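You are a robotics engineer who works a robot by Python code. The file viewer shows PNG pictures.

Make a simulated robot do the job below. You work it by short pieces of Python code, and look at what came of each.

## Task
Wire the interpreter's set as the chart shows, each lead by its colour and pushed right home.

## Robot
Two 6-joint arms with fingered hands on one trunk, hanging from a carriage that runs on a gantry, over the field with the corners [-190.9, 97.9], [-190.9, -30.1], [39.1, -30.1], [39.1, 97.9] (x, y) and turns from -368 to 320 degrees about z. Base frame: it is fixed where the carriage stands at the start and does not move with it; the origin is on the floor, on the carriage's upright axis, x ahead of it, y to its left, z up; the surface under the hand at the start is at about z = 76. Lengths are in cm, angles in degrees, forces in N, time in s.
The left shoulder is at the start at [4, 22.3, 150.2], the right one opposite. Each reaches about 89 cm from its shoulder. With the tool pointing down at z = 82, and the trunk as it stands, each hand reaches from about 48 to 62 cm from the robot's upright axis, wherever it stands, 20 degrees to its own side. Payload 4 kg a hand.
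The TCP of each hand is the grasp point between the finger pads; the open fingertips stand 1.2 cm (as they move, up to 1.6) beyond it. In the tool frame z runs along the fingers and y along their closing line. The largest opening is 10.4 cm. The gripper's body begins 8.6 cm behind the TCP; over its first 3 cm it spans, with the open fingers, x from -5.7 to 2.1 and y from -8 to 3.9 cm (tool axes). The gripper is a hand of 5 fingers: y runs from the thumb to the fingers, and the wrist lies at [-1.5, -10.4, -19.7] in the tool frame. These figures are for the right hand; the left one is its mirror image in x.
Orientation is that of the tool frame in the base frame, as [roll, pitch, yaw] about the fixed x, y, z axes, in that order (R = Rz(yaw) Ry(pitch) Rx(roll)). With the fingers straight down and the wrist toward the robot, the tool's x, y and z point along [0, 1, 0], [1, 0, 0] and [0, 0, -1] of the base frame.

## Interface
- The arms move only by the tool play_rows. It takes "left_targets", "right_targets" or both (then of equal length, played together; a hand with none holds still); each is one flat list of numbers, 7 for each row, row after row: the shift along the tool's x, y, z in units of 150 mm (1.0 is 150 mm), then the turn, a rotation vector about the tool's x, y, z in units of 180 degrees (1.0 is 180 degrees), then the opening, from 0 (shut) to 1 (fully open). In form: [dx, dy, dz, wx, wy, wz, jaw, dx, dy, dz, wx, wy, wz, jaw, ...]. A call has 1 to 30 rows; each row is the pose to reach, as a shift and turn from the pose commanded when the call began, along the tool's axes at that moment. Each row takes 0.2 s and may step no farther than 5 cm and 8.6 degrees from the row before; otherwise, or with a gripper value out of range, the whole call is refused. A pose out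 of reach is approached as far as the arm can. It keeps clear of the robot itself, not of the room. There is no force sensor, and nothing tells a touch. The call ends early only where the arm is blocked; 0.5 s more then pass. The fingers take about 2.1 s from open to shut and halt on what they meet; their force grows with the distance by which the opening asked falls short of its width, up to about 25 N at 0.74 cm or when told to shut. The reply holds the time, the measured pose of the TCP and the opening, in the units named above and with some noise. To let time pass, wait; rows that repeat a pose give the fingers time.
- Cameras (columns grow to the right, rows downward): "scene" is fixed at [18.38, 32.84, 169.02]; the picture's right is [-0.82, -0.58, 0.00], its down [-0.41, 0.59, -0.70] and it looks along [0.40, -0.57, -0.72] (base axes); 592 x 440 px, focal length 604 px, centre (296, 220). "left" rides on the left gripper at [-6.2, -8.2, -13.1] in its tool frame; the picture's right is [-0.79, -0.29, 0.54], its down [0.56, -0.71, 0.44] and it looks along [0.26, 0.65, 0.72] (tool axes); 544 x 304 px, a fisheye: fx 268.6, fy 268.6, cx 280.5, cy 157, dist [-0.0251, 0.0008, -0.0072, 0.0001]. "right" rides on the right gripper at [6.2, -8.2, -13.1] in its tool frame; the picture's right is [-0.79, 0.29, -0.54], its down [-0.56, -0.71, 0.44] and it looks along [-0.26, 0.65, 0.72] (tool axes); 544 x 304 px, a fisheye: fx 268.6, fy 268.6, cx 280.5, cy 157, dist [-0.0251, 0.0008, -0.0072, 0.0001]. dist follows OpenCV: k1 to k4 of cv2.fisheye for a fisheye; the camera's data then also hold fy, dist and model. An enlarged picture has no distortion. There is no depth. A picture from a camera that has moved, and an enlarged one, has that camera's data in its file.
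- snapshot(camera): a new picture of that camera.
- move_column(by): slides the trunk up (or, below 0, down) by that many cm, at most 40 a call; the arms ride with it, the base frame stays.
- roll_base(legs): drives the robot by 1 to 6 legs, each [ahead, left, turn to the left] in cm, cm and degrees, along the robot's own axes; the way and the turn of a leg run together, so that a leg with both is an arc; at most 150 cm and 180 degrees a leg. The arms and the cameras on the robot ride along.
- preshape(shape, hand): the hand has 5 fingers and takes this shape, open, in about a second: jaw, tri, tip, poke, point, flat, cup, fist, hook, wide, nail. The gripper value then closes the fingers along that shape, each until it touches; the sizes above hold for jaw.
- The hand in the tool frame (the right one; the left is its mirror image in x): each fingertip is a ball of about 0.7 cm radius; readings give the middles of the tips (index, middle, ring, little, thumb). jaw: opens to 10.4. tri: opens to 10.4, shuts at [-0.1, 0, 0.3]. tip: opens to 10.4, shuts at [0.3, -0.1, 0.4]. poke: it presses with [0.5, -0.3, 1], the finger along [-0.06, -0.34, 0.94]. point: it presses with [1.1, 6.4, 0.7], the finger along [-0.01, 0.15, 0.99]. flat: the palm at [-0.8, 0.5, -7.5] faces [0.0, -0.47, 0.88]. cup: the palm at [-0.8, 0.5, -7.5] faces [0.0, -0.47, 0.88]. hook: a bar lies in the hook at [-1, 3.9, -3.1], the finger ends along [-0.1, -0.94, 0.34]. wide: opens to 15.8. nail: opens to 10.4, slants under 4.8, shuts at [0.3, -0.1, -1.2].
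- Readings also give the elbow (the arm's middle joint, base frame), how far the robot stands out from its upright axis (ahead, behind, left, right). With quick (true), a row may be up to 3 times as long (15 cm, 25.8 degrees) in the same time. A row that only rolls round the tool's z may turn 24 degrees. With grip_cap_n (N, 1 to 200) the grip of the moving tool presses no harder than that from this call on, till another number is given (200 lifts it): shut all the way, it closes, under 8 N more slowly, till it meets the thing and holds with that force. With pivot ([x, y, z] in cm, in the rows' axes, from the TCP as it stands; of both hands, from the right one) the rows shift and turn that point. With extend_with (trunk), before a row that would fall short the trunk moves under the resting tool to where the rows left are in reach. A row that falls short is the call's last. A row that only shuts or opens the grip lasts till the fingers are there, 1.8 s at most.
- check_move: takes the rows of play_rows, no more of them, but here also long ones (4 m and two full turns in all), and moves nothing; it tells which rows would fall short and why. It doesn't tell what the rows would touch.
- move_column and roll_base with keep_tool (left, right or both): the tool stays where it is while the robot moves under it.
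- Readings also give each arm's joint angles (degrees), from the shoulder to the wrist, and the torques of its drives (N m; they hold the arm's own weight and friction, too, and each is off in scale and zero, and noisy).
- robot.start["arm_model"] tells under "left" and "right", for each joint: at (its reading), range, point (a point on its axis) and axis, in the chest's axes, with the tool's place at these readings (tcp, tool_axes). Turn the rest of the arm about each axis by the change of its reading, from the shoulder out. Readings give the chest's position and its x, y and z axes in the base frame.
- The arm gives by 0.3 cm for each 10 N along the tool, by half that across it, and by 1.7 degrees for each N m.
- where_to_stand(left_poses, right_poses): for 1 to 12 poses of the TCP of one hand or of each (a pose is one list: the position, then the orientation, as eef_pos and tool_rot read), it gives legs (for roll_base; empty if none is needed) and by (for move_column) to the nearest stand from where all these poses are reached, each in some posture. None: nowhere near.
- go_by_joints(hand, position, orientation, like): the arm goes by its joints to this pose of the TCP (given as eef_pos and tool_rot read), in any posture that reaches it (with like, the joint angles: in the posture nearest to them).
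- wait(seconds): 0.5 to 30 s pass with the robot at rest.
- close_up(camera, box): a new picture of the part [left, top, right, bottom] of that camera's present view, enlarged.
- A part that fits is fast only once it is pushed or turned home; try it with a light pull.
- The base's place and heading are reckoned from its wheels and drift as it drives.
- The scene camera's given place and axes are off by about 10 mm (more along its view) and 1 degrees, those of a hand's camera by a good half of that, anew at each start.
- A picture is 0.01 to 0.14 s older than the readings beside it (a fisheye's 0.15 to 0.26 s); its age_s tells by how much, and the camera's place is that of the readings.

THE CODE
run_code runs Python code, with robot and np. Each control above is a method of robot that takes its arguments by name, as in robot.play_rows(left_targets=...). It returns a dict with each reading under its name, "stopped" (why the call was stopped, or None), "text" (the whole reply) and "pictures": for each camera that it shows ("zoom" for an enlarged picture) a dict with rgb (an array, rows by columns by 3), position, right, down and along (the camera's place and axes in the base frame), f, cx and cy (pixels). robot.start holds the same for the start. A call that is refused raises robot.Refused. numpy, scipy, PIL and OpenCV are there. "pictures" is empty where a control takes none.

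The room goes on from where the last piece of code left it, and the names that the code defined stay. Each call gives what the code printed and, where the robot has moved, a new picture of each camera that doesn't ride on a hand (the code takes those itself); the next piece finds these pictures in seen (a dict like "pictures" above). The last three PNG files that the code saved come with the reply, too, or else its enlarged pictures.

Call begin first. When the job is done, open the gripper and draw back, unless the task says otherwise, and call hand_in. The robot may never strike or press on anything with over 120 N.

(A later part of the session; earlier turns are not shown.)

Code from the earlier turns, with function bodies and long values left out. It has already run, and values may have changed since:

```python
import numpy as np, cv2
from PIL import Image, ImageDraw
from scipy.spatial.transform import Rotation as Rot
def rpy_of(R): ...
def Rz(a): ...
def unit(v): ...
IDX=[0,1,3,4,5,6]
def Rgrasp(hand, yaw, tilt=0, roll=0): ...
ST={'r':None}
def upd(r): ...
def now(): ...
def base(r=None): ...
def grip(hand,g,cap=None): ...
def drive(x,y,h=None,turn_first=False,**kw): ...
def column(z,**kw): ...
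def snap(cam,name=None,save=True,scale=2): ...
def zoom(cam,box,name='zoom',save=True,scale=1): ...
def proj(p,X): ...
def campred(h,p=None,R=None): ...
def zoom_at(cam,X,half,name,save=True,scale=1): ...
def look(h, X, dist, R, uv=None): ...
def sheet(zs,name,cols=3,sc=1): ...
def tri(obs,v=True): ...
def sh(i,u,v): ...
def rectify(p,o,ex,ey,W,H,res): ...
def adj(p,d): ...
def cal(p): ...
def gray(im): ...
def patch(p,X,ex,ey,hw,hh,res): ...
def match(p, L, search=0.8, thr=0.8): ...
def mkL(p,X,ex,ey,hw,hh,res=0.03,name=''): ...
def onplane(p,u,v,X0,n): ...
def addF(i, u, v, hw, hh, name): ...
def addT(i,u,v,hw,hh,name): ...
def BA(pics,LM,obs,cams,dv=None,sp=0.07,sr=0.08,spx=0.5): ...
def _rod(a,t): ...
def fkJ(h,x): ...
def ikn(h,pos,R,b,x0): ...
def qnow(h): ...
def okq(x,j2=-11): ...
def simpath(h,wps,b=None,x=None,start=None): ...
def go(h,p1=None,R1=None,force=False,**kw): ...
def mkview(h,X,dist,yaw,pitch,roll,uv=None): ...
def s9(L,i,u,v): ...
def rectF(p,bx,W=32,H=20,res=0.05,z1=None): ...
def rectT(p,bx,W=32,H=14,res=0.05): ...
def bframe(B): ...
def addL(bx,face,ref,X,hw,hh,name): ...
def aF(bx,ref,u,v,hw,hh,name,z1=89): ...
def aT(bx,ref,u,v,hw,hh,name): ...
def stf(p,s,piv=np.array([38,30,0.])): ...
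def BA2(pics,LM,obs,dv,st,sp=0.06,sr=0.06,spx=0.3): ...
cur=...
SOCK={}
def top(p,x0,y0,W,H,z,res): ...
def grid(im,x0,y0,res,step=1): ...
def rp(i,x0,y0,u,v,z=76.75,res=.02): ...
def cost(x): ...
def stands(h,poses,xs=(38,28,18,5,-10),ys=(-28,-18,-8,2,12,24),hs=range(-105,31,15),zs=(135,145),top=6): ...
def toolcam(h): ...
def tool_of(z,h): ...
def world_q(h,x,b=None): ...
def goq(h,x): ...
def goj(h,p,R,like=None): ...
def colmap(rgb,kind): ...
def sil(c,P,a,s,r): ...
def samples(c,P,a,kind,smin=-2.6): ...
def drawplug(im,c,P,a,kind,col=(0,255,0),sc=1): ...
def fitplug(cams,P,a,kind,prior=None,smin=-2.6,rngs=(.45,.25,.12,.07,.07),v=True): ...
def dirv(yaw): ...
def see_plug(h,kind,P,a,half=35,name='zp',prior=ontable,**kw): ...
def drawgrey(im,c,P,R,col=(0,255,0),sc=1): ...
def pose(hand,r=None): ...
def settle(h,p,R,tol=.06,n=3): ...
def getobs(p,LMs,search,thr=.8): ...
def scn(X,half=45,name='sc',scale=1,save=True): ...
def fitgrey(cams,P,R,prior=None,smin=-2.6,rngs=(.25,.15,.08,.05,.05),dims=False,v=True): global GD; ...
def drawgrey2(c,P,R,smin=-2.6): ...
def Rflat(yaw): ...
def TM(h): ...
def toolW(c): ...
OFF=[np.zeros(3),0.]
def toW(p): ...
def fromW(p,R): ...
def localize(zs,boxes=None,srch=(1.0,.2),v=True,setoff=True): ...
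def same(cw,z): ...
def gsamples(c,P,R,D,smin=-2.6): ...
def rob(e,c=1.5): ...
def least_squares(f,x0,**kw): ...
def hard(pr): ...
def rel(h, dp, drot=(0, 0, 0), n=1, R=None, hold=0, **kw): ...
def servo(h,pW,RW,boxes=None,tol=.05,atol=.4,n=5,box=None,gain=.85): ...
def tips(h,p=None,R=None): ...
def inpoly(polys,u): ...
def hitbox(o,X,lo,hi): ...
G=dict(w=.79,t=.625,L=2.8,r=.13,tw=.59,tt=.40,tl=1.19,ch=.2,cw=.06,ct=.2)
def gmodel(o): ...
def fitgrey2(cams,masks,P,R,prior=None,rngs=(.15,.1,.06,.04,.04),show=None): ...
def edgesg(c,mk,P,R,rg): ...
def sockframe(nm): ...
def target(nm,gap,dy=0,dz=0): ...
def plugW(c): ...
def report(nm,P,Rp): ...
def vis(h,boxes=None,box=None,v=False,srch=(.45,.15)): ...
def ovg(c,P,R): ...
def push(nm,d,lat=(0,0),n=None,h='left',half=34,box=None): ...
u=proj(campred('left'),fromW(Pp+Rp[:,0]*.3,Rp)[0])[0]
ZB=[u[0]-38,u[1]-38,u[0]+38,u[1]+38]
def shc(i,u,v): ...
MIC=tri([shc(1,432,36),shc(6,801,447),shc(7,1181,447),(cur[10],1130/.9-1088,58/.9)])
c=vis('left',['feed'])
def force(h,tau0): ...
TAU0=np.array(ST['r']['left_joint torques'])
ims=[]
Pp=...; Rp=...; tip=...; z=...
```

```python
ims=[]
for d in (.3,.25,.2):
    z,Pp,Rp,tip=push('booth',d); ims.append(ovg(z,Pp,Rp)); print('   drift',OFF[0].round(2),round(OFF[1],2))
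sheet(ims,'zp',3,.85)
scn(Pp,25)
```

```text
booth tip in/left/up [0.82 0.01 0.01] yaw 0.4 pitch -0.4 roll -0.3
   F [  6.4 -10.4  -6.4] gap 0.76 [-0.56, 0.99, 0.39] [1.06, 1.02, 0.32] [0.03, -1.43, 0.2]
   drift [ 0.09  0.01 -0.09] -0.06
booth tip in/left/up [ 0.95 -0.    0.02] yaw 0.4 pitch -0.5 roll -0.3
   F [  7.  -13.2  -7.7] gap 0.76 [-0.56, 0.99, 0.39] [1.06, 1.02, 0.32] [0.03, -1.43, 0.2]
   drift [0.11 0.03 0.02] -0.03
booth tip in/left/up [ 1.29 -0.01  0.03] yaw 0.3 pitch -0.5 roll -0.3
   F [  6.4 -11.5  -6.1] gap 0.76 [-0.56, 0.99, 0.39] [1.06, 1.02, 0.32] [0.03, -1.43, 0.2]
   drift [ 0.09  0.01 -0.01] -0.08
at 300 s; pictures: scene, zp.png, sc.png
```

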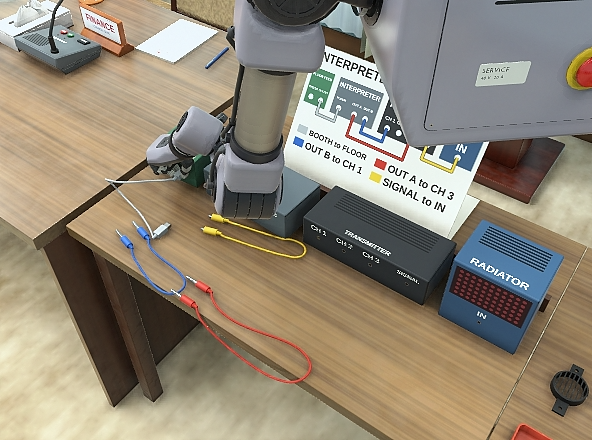

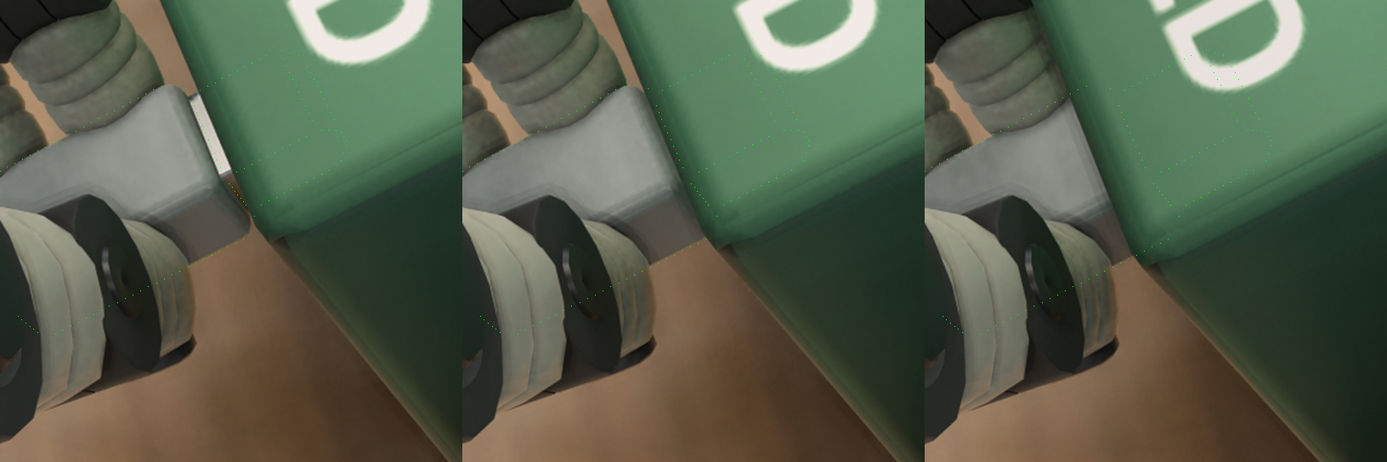

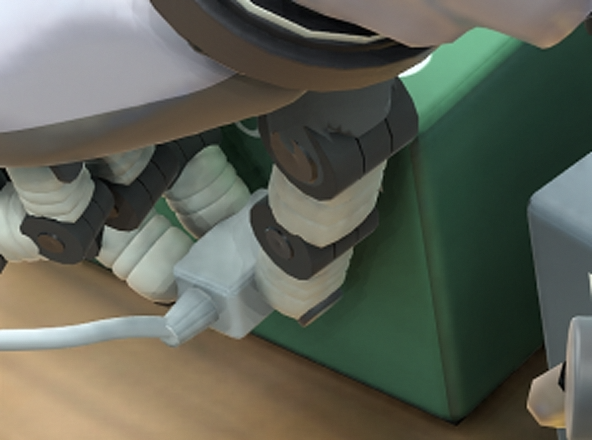

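```python
for d in (.15,-.45,-.15,.45,-.25):
    z,Pp,Rp,tip=push('booth',d)
grip('left',.28)
X,Rs=sockframe('booth')
rel('left',Rs@[-.6,0,.3],n=2); rel('left',Rs@[-3,0,3.],n=3); rel('left',[0,3,2],n=2)
robot.wait(seconds=.5); c=vis('left',['feed'],v=True)
Ph=X; zz=same(c,zoom_at('left',fromW(X-Rs[:,0],Rs)[0],30,'g3',save=False)); zs_=cal(scn(X,25,'s_',save=False))
sheet([ovg(zz,Ph,Rs),ovg(zs_,Ph,Rs)],'zp',2)
```

```text
booth tip in/left/up [ 1.36 -0.01  0.01] yaw 0.3 pitch -0.5 roll -0.2
   F [  6.5 -12.   -6.2] gap 0.74 [-0.56, 0.99, 0.39] [1.06, 1.02, 0.32] [0.03, -1.43, 0.2]
booth tip in/left/up [ 1.31 -0.01  0.03] yaw 0.2 pitch -0.2 roll -0.3
   F [ 5.2 -6.6 -4.7] gap 0.74 [-0.56, 0.99, 0.39] [1.06, 1.02, 0.32] [-0.07, -1.53, 0.32]
booth tip in/left/up [ 1.29 -0.02  0.03] yaw 0.2 pitch -0.0 roll -0.2
   F [ 2.4 -2.5 -2.3] gap 0.74 [-0.56, 0.99, 0.39] [1.06, 1.02, 0.32] [-0.11, -1.58, 0.28]
booth tip in/left/up [1.35 0.02 0.02] yaw 0.3 pitch -0.4 roll -0.4
   F [ 8.  -9.6 -6.5] gap 0.73 [-0.56, 0.99, 0.39] [1.06, 1.02, 0.32] [-0.04, -1.57, 0.33]
booth tip in/left/up [1.33 0.04 0.  ] yaw 0.2 pitch -0.1 roll -0.3
   F [ 5.9 -5.8 -5.2] gap 0.73 [-0.56, 0.99, 0.39] [1.06, 1.02, 0.32] [-0.04, -1.57, 0.33]
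loc n [10, 8] med px 0.08 tool W [ 98.23 -26.89  85.89] W-base [ 0.06  0.08 -0.03] [-0.01  0.04 -0.06]
at 311 s; pictures: scene, zp.png
```

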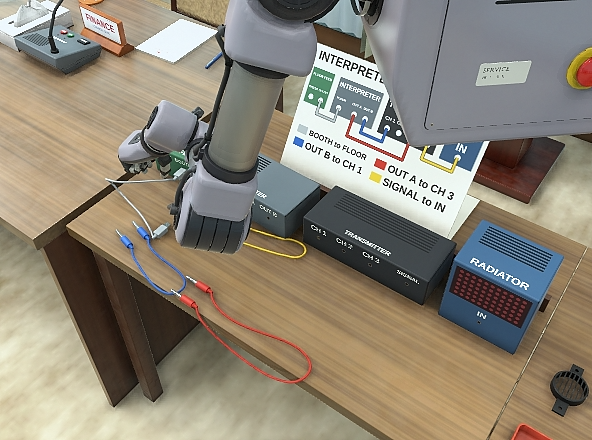

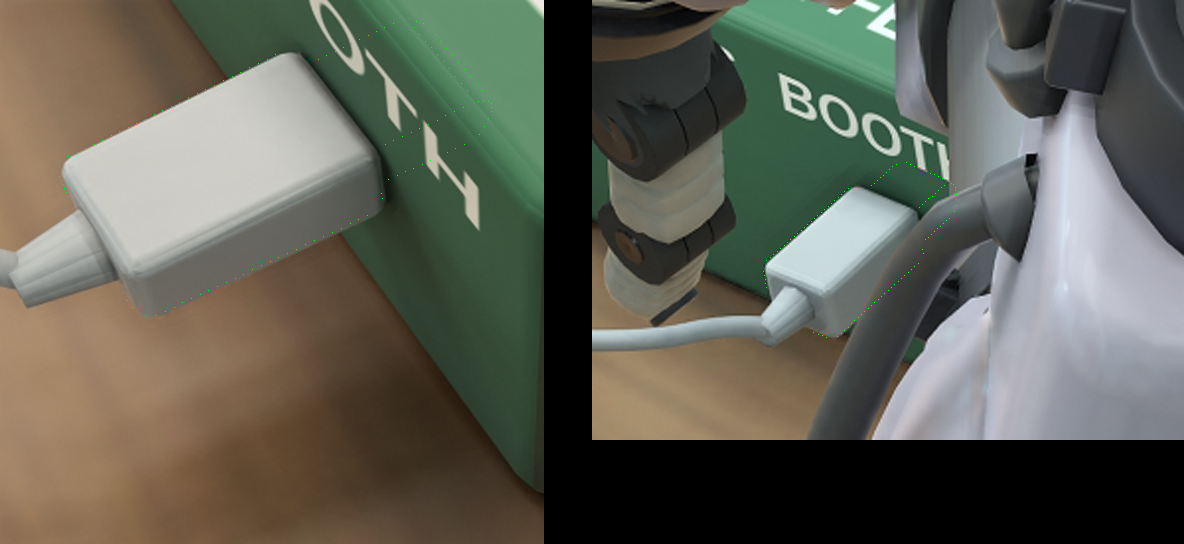

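```python
go('left',[92,-20,86],Rgrasp('left',-90,8))
robot.wait(seconds=.5); c=vis('left',v=True)
zz=same(c,zoom_at('left',[92.5,-20,76.6],42,'g3',save=False)); zs_=cal(scn([92.5,-20,76.6],30,'s_',save=False))
sheet([zz,zs_,grid(top(zz,98,-25,10.8,10.8,76.65,.02),98,-25,.02)],'zp',3,.9)
```

```text
left at [91.96, -20.05, 85.91] err [-0.14 -0.07 -0.04] [ 0.  -0.1  0. ] q [-25.3, 24.9, 0.0, 97.0, -9.6, -45.2, 71.0]
loc n [14, 9] med px 0.06 tool W [ 91.95 -19.98  85.89] W-base [ 0.06  0.08 -0.07] [ 0.01 -0.03 -0.02]
at 313 s; pictures: scene, zp.png
```

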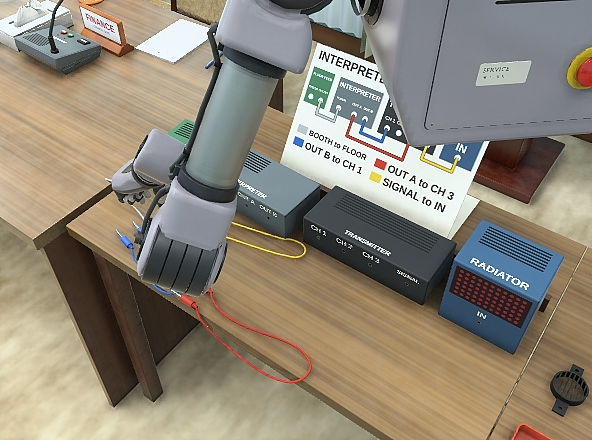

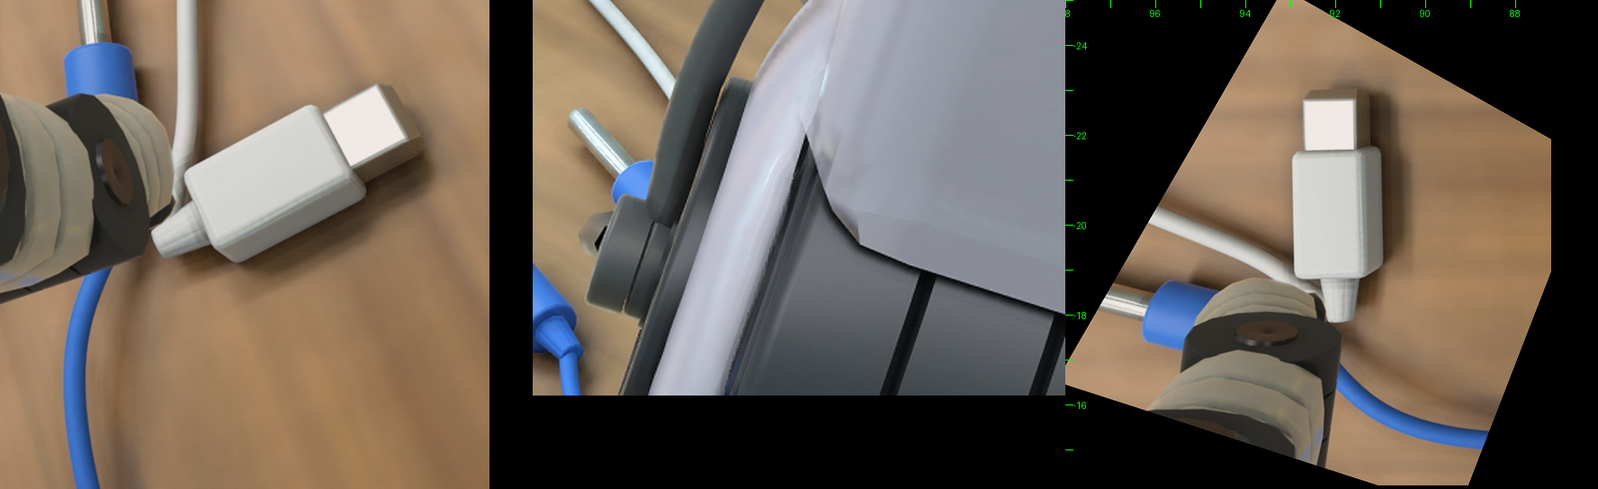

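```python
flat2=lambda P,R:[(P[2]-76.64)/.01,R[2,0]/.004,R[2,1]/.004]
Pg,Rg=fitgrey2([zz],[[[(0,100),(195,100),(195,260),(0,340)]]],[91.95,-21.7,76.64],Rflat(-90),flat2,rngs=(.25,.15,.08,.05,.04))
yaw=np.degrees(np.arctan2(Rg[1,0],Rg[0,0])); Rk=Rgrasp('left',yaw,3); pk=Pg-Rg[:,0]*.55; pk[2]=77.3; pk[0]-=.1
grip('left',.26)
go('left',*fromW(pk+[0,0,2],Rk)); c=servo('left',pk+[0,0,1.5],Rk,tol=.1)
rel('left',[0,0,-1.5],n=3); robot.wait(seconds=.5); c=vis('left'); print(tips('left',*toolW(c)))
z0=zoom_at('left',pk,45,'g0',save=False)
r=grip('left',0.0,cap=10); now(); print(r['left_finger_gap'],r['left_fingertips'])
z1=zoom_at('left',pk,45,'g1',save=False)
rel('left',[0,0,.4],n=2); rel('left',[-1.5,-5,0],n=8)
z2=zoom_at('left',pose('left')[0],45,'g2',save=False)
sheet([z0,z1,z2],'zp',3,.8)
```

```text
grey P [ 91.95 -21.72  76.65] yaw -89.0 pitch -0.0 roll -0.3 n [140] med mm 0.039 sd [0.004 0.002 0.009] [0.2 0.2 0.1]
left at [91.88, -21.14, 79.44] err [0.06 0.09 0.02] [-0.1  0.1 -0.1] q [-16.5, 16.8, 0.0, 80.4, -19.0, -40.7, 69.1]
servo 1 err [0.05 0.02 0.04] [-0.2  0.   0. ]
[[ 93.8  -21.85  76.99]
 [ 93.82 -20.05  76.92]
 [ 89.65 -21.11  77.1 ]]
0.93 [[-0.64, 1.18, 0.38], [1.02, 1.22, 0.39], [2.63, -0.63, -6.05], [4.18, -0.99, -6.54], [-0.03, -1.4, 0.27]]
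at 323 s; pictures: scene, zp.png
```

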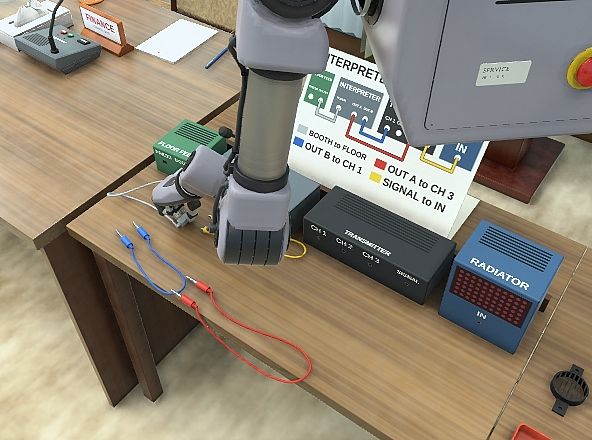

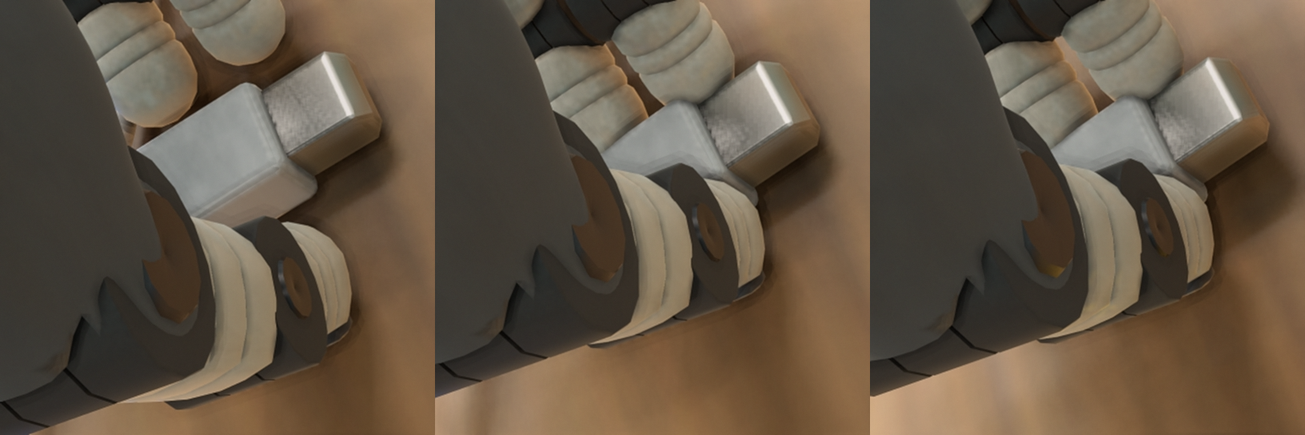

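```python
rel('left',[0,0,-.42],n=2)
grip('left',.28,cap=200)
rel('left',[0,1,5],n=4); robot.wait(seconds=.5); c=vis('left',v=True)
Pg0=Pg+[-1.5,-5,0]
zz=same(c,zoom_at('left',Pg0+[0,1,0],42,'g3',save=False))
Pg,Rg=fitgrey2([zz],[[]],Pg0,Rg,flat2,rngs=(.3,.2,.1,.05,.04))
sheet([ovg(zz,Pg,Rg),grid(top(zz,96,-30,10.8,10.8,76.65,.02),96,-30,.02)],'zp',2)
```

```text
loc n [10, 8] med px 0.09 tool W [ 90.21 -25.03  82.25] W-base [0.1  0.06 0.06] [ 0.13 -0.06 -0.1 ]
grey P [ 90.31 -26.69  76.64] yaw -94.4 pitch -0.1 roll 0.3 n [90] med mm 0.158 sd [0.005 0.003 0.01 ] [0.2 0.2 0.1]
at 327 s; pictures: scene, zp.png
```

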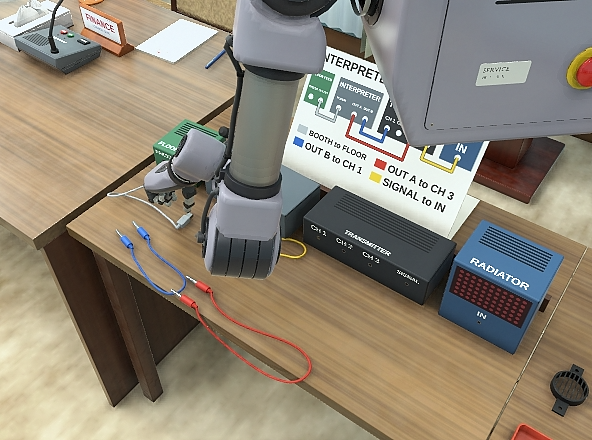

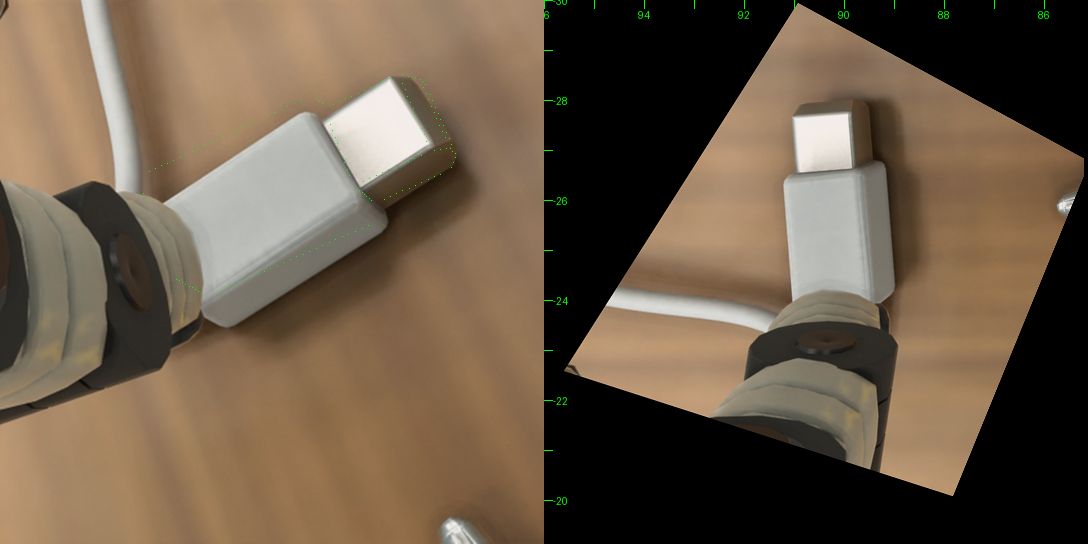

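```python
Pg,Rg=fitgrey2([zz],[[[(0,170),(190,190),(205,300),(170,400),(0,430)]]],[90.25,-26.65,76.64],Rflat(-86.5),flat2,rngs=(.15,.1,.06,.04))
yaw=np.degrees(np.arctan2(Rg[1,0],Rg[0,0])); Rk=Rgrasp('left',yaw,7); pk=Pg-Rg[:,0]*1.55; pk[2]=77.3; pk[0]+=.08
c=servo('left',pk+[0,-.6,1.5],Rk,tol=.1)
rel('left',[0,0,-1.5],n=3); c=servo('left',pk,Rk,tol=.07,n=2); print(tips('left',*toolW(c)))
z0=same(c,zoom_at('left',pk+[0,-1,-.5],42,'g0',save=False))
sheet([ovg(zz,Pg,Rg),ovg(z0,Pg,Rg)],'zp',2,.8)
```

```text
grey P [ 90.18 -26.68  76.65] yaw -85.6 pitch -0.0 roll -0.1 n [130] med mm 0.037 sd [0.004 0.003 0.009] [0.2 0.2 0.1]
servo 2 err [-0.02 -0.05  0.06] [-0.3  0.2  0.1]
servo 2 err [-0.03 -0.02 -0.01] [ 0.2 -0.   0. ]
[[ 92.33 -25.68  76.97]
 [ 92.19 -24.    76.7 ]
 [ 87.92 -25.4   77.  ]]
at 334 s; pictures: scene, zp.png
```

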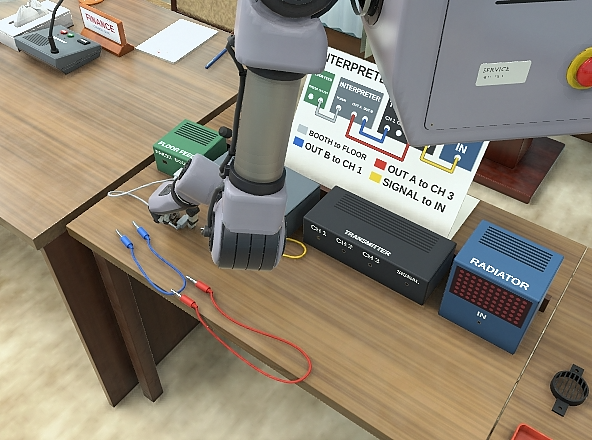

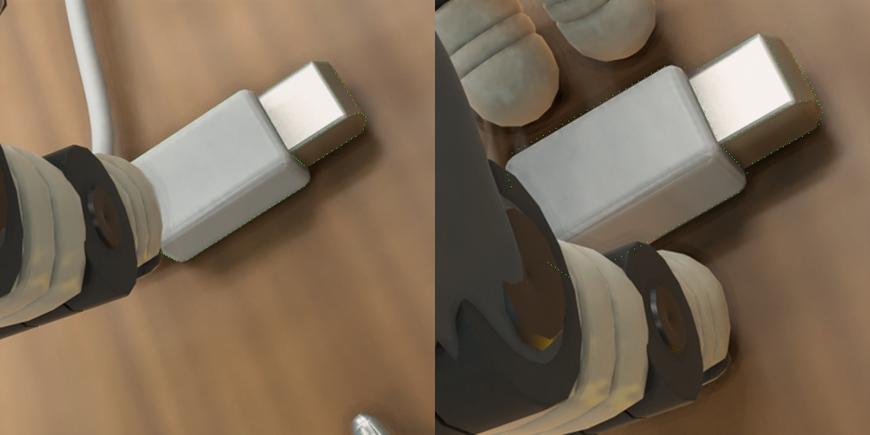

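```python
r=grip('left',0.0); now()
rel('left',[0,0,3.3],n=5); robot.wait(seconds=1.5); r=now(); print(r['left_finger_gap'],r['left_fingertips'])
cw=vis('left',v=True); p,R=toolW(cw); Pp,Rp=plugW(cw)
zz=same(cw,zoom_at('left',fromW(Pp+[0,-.3,0],R)[0],26,'g3',save=False)); zs_=cal(scn(Pp,25,'s_',save=False))
sheet([ovg(zz,Pp,Rp),ovg(zs_,Pp,Rp)],'zp',2)
```

```text
0.91 [[-0.72, 1.23, 0.42], [0.97, 1.24, 0.26], [2.71, -0.5, -6.55], [4.3, -0.69, -7.07], [0.08, -1.23, 0.22]]
loc n [11, 6] med px 0.11 tool W [ 90.1  -25.02  80.63] W-base [ 0.    0.09 -0.05] [ 0.07 -0.07  0.01]
at 339 s; pictures: scene, zp.png
```

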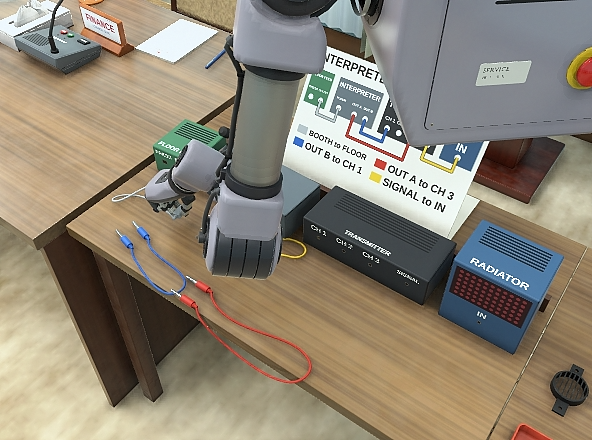

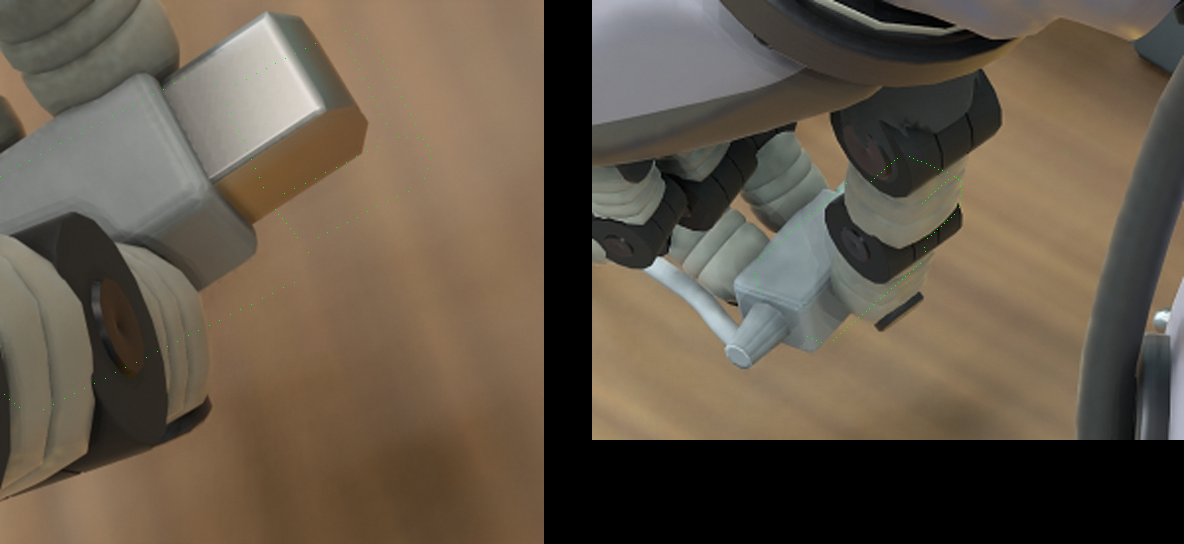

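```python
def pnp(obs,P,R):
    f=lambda x: np.r_[np.concatenate([(proj(c,P+x[:3]+R@Rot.from_rotvec(x[3:]).as_matrix()@np.array(X))[0]-uv)/2 for c,X,uv in obs]),x[:3]/.5,x[3:]/.1]
    s=least_squares(f,np.zeros(6)); print('pnp res',(s.fun[:-6]*2).round(0)); return P+s.x[:3],R@Rot.from_rotvec(s.x[3:]).as_matrix()
tw,tt,tl=G['tw'],G['tt'],G['tl']
P1,R1=pnp([(zz,(tl,tw,tt),(268,12)),(zz,(tl,-tw,tt),(326,113)),(zz,(0,-tw,tt),(212,184)),(zz,(0,-tw,-tt),(253,222)),(zz,(tl,-tw,-tt),(360,155)),(zs_,(-3.8,0,0),(146,355))],Pp,Rp)
m_own=[[(0,0),(185,0),(175,65),(140,80),(0,160)],[(0,215),(110,225),(205,290),(215,544),(0,544)]]
m_sc=[[(235,150),(400,100),(375,260),(330,335),(265,330),(235,270)],[(60,190),(230,150),(235,190),(150,275),(140,305),(60,290)]]
P2,R2=fitgrey2([zz,zs_],[m_own,m_sc],P1,R1,rngs=(.08,.06,.04,.04),show='zp')
_=fitgrey2([zz],[m_own],P2,R2,rngs=(.04,.04))
print('in tool',(R.T@(P2-p)).round(2))
```

```text
pnp res [-1. -1.  1. -2.  0.  1. -2.  3.  2. -1. -2.  0.]
grey P [ 90.25 -26.19  80.06] yaw -81.2 pitch 0.3 roll -5.8 n [84, 17] med mm 0.042 sd [0.008 0.006 0.014] [0.3 0.4 0.3]
grey P [ 90.22 -26.19  80.13] yaw -81.2 pitch -0.9 roll -5.7 n [84] med mm 0.061 sd [0.022 0.007 0.038] [0.4 0.5 0.4]
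in tool [-1.1   0.06  0.71]
at 339 s; pictures: zp.png
```

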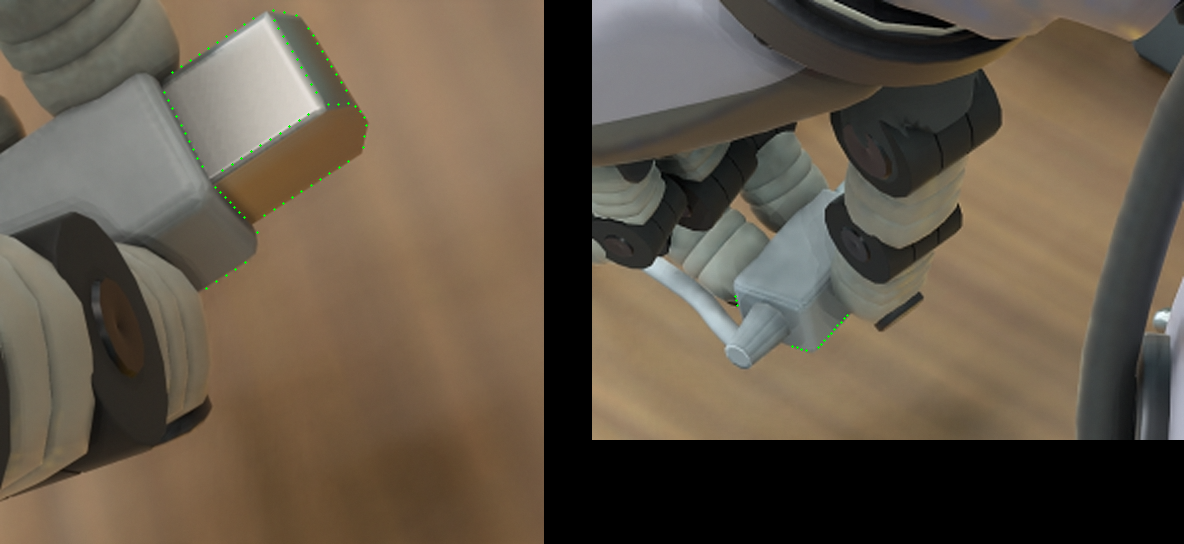

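```python
HOLD=dict(t=R.T@(P2-p),R=R.T@R2,L=1.30)
pt,Rt=target('floor',1.5); print(pt,rpy_of(Rt))
go('left',*fromW(pt,Rt),step=1,ang=3)
c=servo('left',*target('floor',.35),['int'],tol=.05)
Pp,Rp=plugW(c); report('floor',Pp,Rp)
u=proj(campred('left'),fromW(Pp+Rp[:,0]*.3,Rp)[0])[0]; ZB=[u[0]-38,u[1]-38,u[0]+38,u[1]+38]
zz=same(c,zoom('left',ZB,'g3',save=False)); zs_=cal(scn(Pp,25,'s_',save=False))
sheet([ovg(zz,Pp,Rp),ovg(zs_,Pp,Rp)],'zp',2)
```

```text
[ 88.6971766  -30.92191138  80.56083518] [174.30737189   6.10612982  82.57598883]
left at [88.6, -31.12, 80.58] err [ 0.05 -0.07  0.08] [ 0.1  0.3 -0.2] q [-13.5, 5.7, 0.0, 80.8, -31.9, -35.3, 65.7]
servo 3 err [0.   0.02 0.03] [-0.1 -0.2 -0.2]
floor tip in/left/up [-0.37 -0.    0.04] yaw -0.2 pitch 0.1 roll 0.2
at 345 s; pictures: scene, zp.png
```

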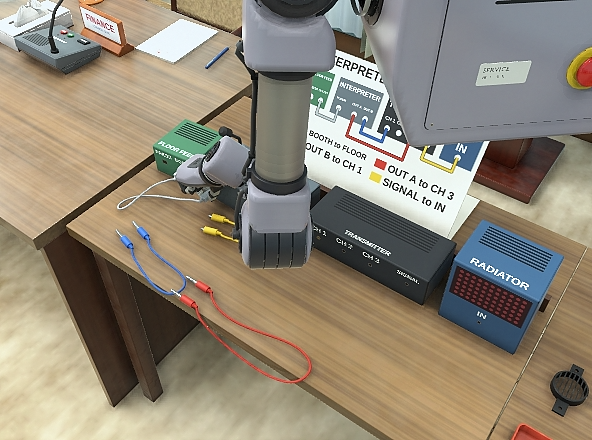

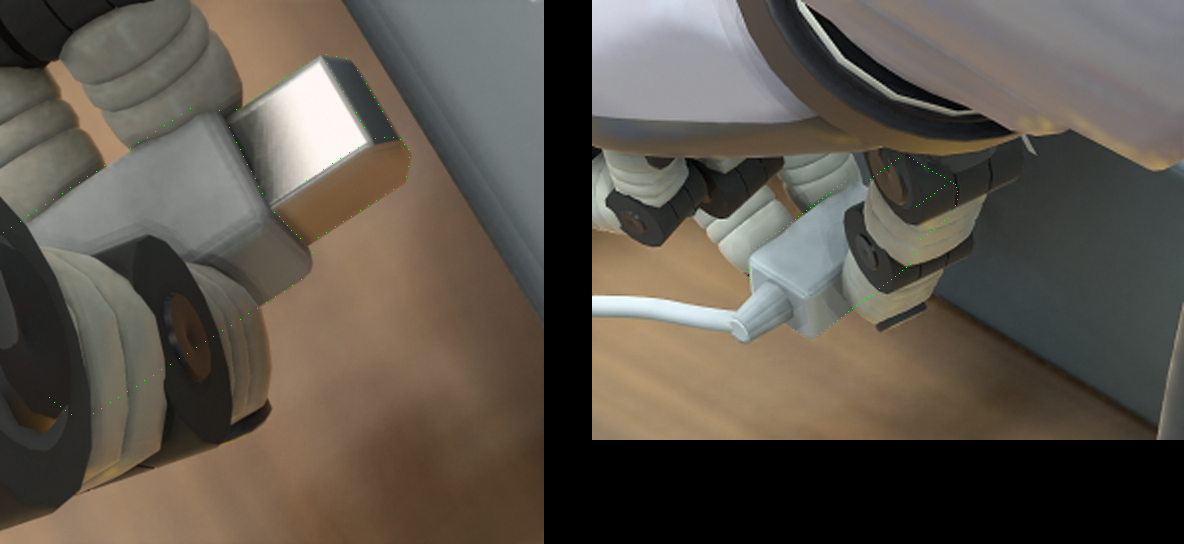

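```python
ims=[]
z,Pp,Rp,tip=push('floor',.27,(0,-.03)); TAU0=np.array(ST['r']['left_joint torques'])
z,Pp,Rp,tip=push('floor',.3,(-tip[1]*.7,-tip[2]*.7)); ims.append(ovg(z,Pp,Rp))
for d in (.35,.35):
    z,Pp,Rp,tip=push('floor',d); ims.append(ovg(z,Pp,Rp)); print('   drift',OFF[0].round(2),round(OFF[1],2))
sheet(ims,'zp',3,.85)
```

```text
floor tip in/left/up [-0.07 -0.03  0.02] yaw -0.2 pitch 0.1 roll 0.2
   F [-15.2   6.   11.4] gap 0.91 [-0.72, 1.23, 0.42] [0.97, 1.24, 0.26] [0.08, -1.23, 0.22]
floor tip in/left/up [0.15 0.02 0.01] yaw -0.2 pitch 0.1 roll 0.2
   F [ 0.6 -0.7 -1.3] gap 0.91 [-0.72, 1.23, 0.42] [0.97, 1.24, 0.26] [0.08, -1.23, 0.22]
floor tip in/left/up [ 0.35  0.03 -0.02] yaw -0.1 pitch -0.1 roll 0.2
   F [ 1.2 -4.  -3.2] gap 0.91 [-0.72, 1.23, 0.42] [0.98, 1.18, 0.38] [0.29, -1.26, 0.24]
   drift [ 0.08  0.06 -0.01] -0.05
floor tip in/left/up [ 0.46  0.07 -0.06] yaw -0.1 pitch -0.2 roll -0.1
   F [ 1.3 -6.1 -4.2] gap 0.9 [-0.72, 1.23, 0.42] [0.98, 1.18, 0.38] [0.29, -1.26, 0.24]
   drift [-0.02 -0.01 -0.07] -0.09
at 349 s; pictures: scene, zp.png
```

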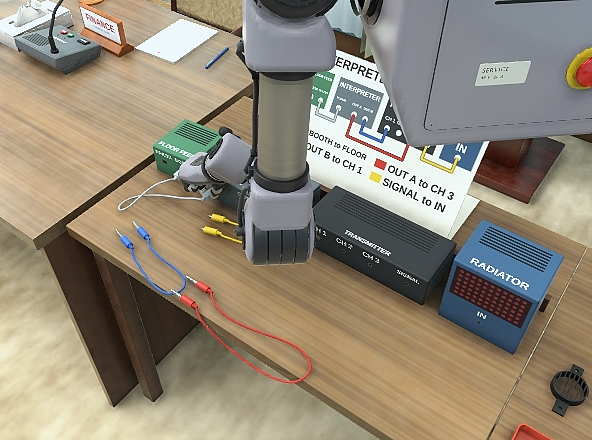

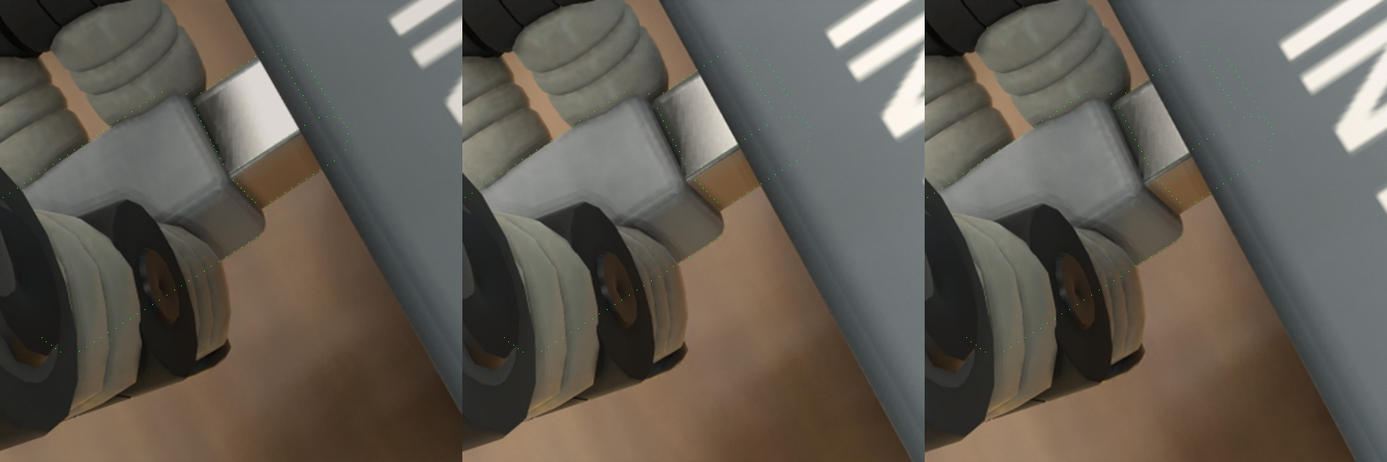

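```python
ims=[]
for d in (.25,.25):
    z,Pp,Rp,tip=push('floor',d); ims.append(ovg(z,Pp,Rp)); print('   drift',OFF[0].round(2),round(OFF[1],2))
zs_=cal(scn(Pp,25,'s_',save=False))
sheet(ims+[ovg(zs_,Pp,Rp)],'zp',3,.85)
```

```text
floor tip in/left/up [ 0.73  0.06 -0.05] yaw -0.1 pitch -0.2 roll -0.2
   F [ 2.4 -8.4 -5.9] gap 0.94 [-0.72, 1.23, 0.42] [0.98, 1.18, 0.38] [0.17, -1.21, 0.3]
   drift [ 0.18  0.13 -0.09] -0.12
floor tip in/left/up [ 0.82  0.04 -0.05] yaw -0.1 pitch -0.3 roll -0.2
   F [  2.2 -10.4  -6.2] gap 0.94 [-0.72, 1.23, 0.42] [0.98, 1.18, 0.38] [0.09, -1.18, 0.3]
   drift [0.01 0.03 0.1 ] -0.09
at 352 s; pictures: scene, zp.png
```

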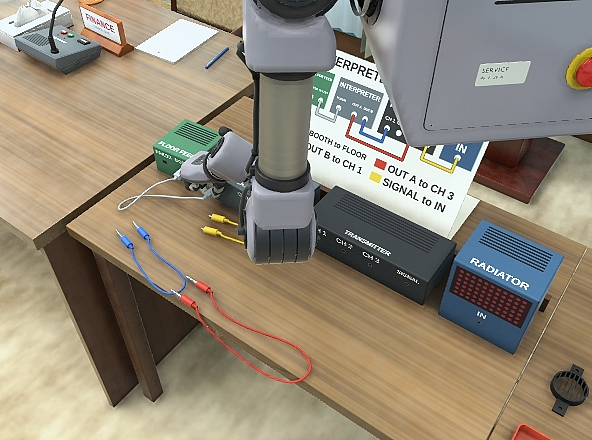

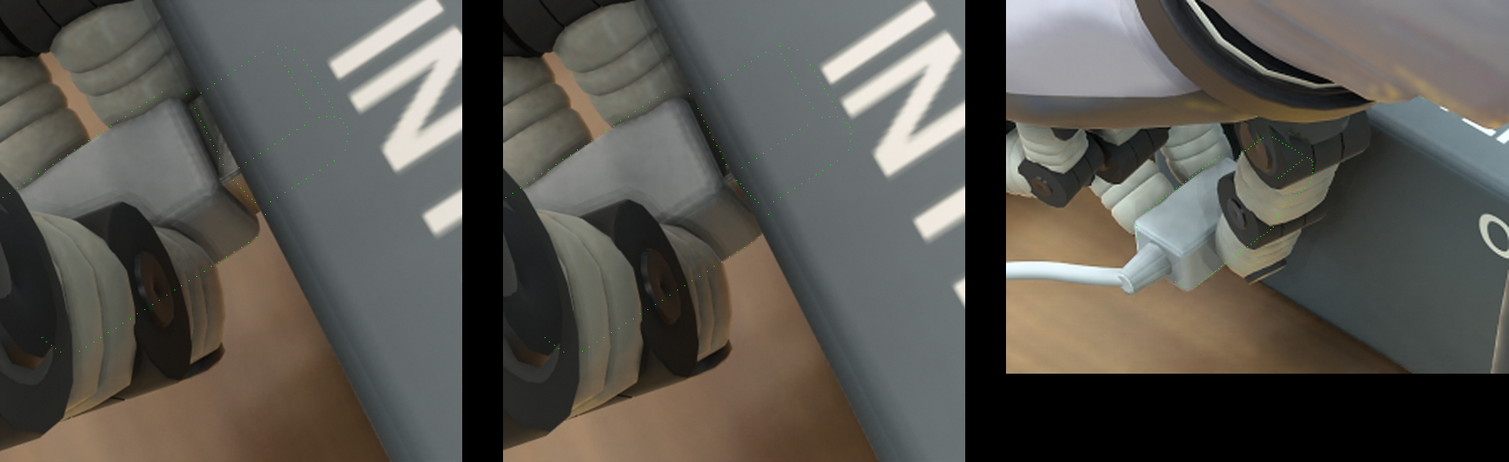

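```python
z,Pp,Rp,tip=push('floor',-.5)
Pkeep,Rkeep=Pp,Rp; p0,R0=toolW(z)
grip('left',.22)
X,Rs=sockframe('floor')
c=servo('left',p0-Rs[:,0]*.55,R0,['int'],tol=.06,n=3)
z0=same(c,zoom('left',ZB,'g3',save=False))
r=grip('left',0.); robot.wait(seconds=1); now(); c=vis('left',['int']); p,R=toolW(c)
HOLD=dict(t=R.T@(Pkeep-p),R=R.T@Rkeep,L=1.30); print(HOLD['t'].round(2),ST['r']['left_fingertips'])
z1=same(c,zoom('left',ZB,'g3',save=False))
sheet([ovg(z0,Pkeep,Rkeep),ovg(z1,Pkeep,Rkeep)],'zp',2,.85)
```

```text
floor tip in/left/up [ 0.72 -0.02 -0.  ] yaw -0.2 pitch 0.1 roll -0.2
   F [ 3.1 -2.8 -3.3] gap 0.94 [-0.72, 1.23, 0.42] [0.98, 1.18, 0.38] [0.05, -1.26, 0.27]
servo 3 err [-0.09  0.01  0.03] [-0.  -0.1  0.1]
[-1.62  0.08  0.87] [[-0.72, 1.27, 0.43], [1.0, 1.13, 0.39], [2.7, -0.45, -6.59], [4.32, -0.78, -6.95], [-0.03, -1.38, 0.2]]
at 361 s; pictures: scene, zp.png
```

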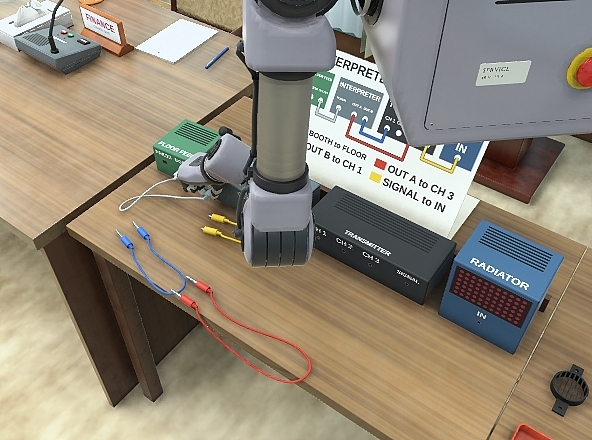

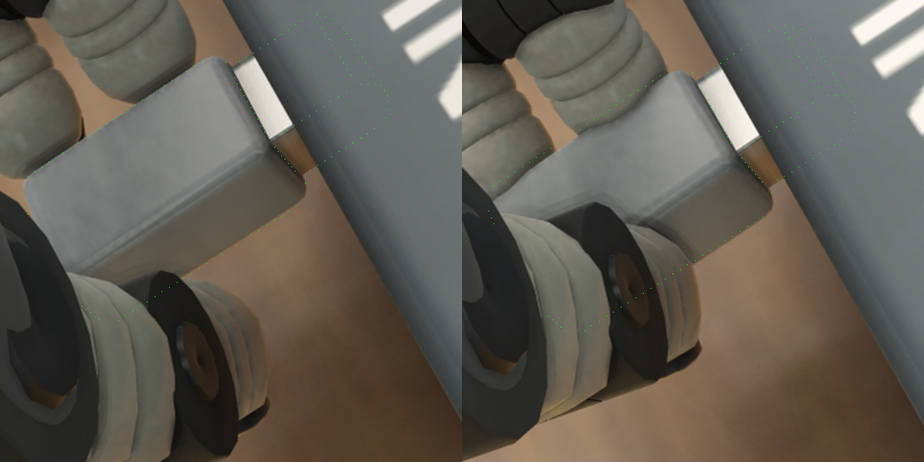

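```python
TAU0=np.array(ST['r']['left_joint torques']); ims=[]
for d in (.4,.3,.25,.2):
    z,Pp,Rp,tip=push('floor',d); ims.append(ovg(z,Pp,Rp))
    if tip[0]>1.33: break
sheet(ims[-3:],'zp',3,.7)
```

```text
floor tip in/left/up [ 0.79 -0.01  0.01] yaw -0.2 pitch -0.2 roll -0.3
   F [ 1.2 -5.9 -1.9] gap 0.86 [-0.7, 1.14, 0.4] [1.0, 1.13, 0.39] [0.13, -1.32, 0.27]
floor tip in/left/up [ 0.89  0.03 -0.03] yaw -0.2 pitch -0.3 roll -0.3
   F [ 2.8 -9.3 -4. ] gap 0.85 [-0.7, 1.14, 0.4] [1.0, 1.13, 0.39] [0.13, -1.32, 0.27]
floor tip in/left/up [ 1.03  0.06 -0.11] yaw -0.2 pitch -0.5 roll -0.3
   F [  1.9 -12.5  -5.1] gap 0.85 [-0.7, 1.14, 0.4] [1.0, 1.13, 0.39] [0.13, -1.32, 0.27]
floor tip in/left/up [ 1.36  0.01 -0.1 ] yaw -0.2 pitch -0.5 roll -0.3
   F [  0.7 -11.4  -5.1] gap 0.84 [-0.7, 1.14, 0.4] [1.0, 1.13, 0.39] [0.08, -1.33, 0.32]
at 365 s; pictures: scene, zp.png
```

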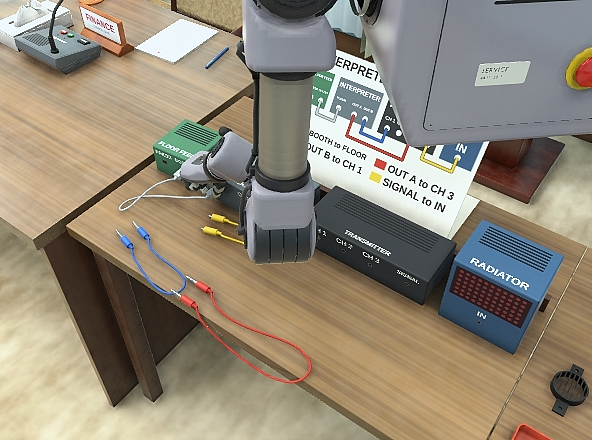

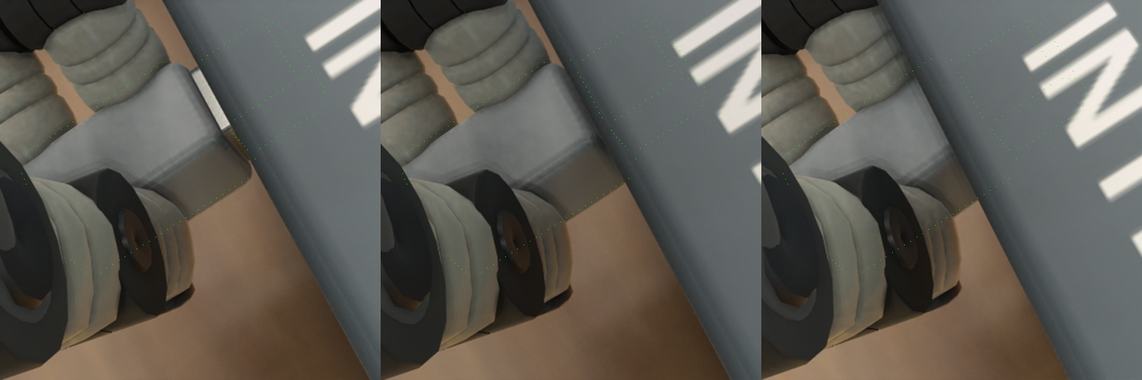

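```python
for d in (.15,-.65,-.2,.65,-.4):
    z,Pp,Rp,tip=push('floor',d)
grip('left',.28)
def retreat(nm):
    X,Rs=sockframe(nm)
    rel('left',Rs@[-.6,0,.3],n=2); rel('left',Rs@[-3,0,3.],n=3); rel('left',[0,3,2],n=2)
    robot.wait(seconds=.5); c=vis('left',[SOCK[nm]['box']],v=True)
    zz=same(c,zoom_at('left',fromW(X-Rs[:,0],Rs)[0],30,'g3',save=False)); return X,Rs,zz
X,Rs,zz=retreat('floor')
Pf,Rf=fitgrey2([zz],[[[tuple(u) for u in proj(zz,X+np.array([[.02,-2,-2],[.02,2,2],[4,2,2],[4,-2,-2]])@Rs.T)]]],X,Rs,lambda P,R:np.r_[(Rs.T@(P-X))[1:]/.02,Rot.from_matrix(Rs.T@R).as_rotvec()/.01],rngs=(.15,.08,.05))
report('floor',Pf,Rf)
sheet([ovg(zz,X,Rs)],'zp',1)
```

```text
floor tip in/left/up [ 1.37  0.01 -0.07] yaw -0.2 pitch -0.4 roll -0.3
   F [  2.3 -12.6  -6. ] gap 0.85 [-0.7, 1.14, 0.4] [1.0, 1.13, 0.39] [0.08, -1.33, 0.32]
floor tip in/left/up [ 1.32  0.04 -0.07] yaw -0.3 pitch 0.1 roll -0.3
   F [ 1.2 -3.6 -2.6] gap 0.85 [-0.7, 1.14, 0.4] [1.0, 1.13, 0.39] [-0.13, -1.33, 0.31]
floor tip in/left/up [ 1.28  0.03 -0.04] yaw -0.3 pitch 0.0 roll -0.2
   F [ 0.3 -0.3 -0. ] gap 0.84 [-0.7, 1.14, 0.4] [1.01, 0.94, 0.45] [-0.15, -1.41, 0.31]
floor tip in/left/up [ 1.39  0.04 -0.09] yaw -0.2 pitch -0.3 roll -0.3
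   F [  1.1 -10.7  -5.3] gap 0.79 [-0.7, 1.14, 0.4] [0.97, 1.06, 0.42] [-0.03, -1.18, 0.27]
floor tip in/left/up [ 1.37  0.07 -0.1 ] yaw -0.2 pitch -0.1 roll -0.2
   F [ 0.9 -5.7 -3.6] gap 0.8 [-0.7, 1.14, 0.4] [0.97, 1.06, 0.42] [-0.03, -1.18, 0.27]
loc n [7, 3] med px 0.06 tool W [ 88.52 -26.7   86.07] W-base [0.12 0.1  0.02] [ 0.03  0.01 -0.01]
grey P [ 88.52 -34.91  79.96] yaw -91.9 pitch 0.6 roll -0.2 n [58] med mm 0.027 sd [0.01  0.005 0.016] [0.5 0.5 0.3]
floor tip in/left/up [ 1.32 -0.03 -0.01] yaw 0.5 pitch 0.6 roll -0.2
at 376 s; pictures: scene, zp.png
```

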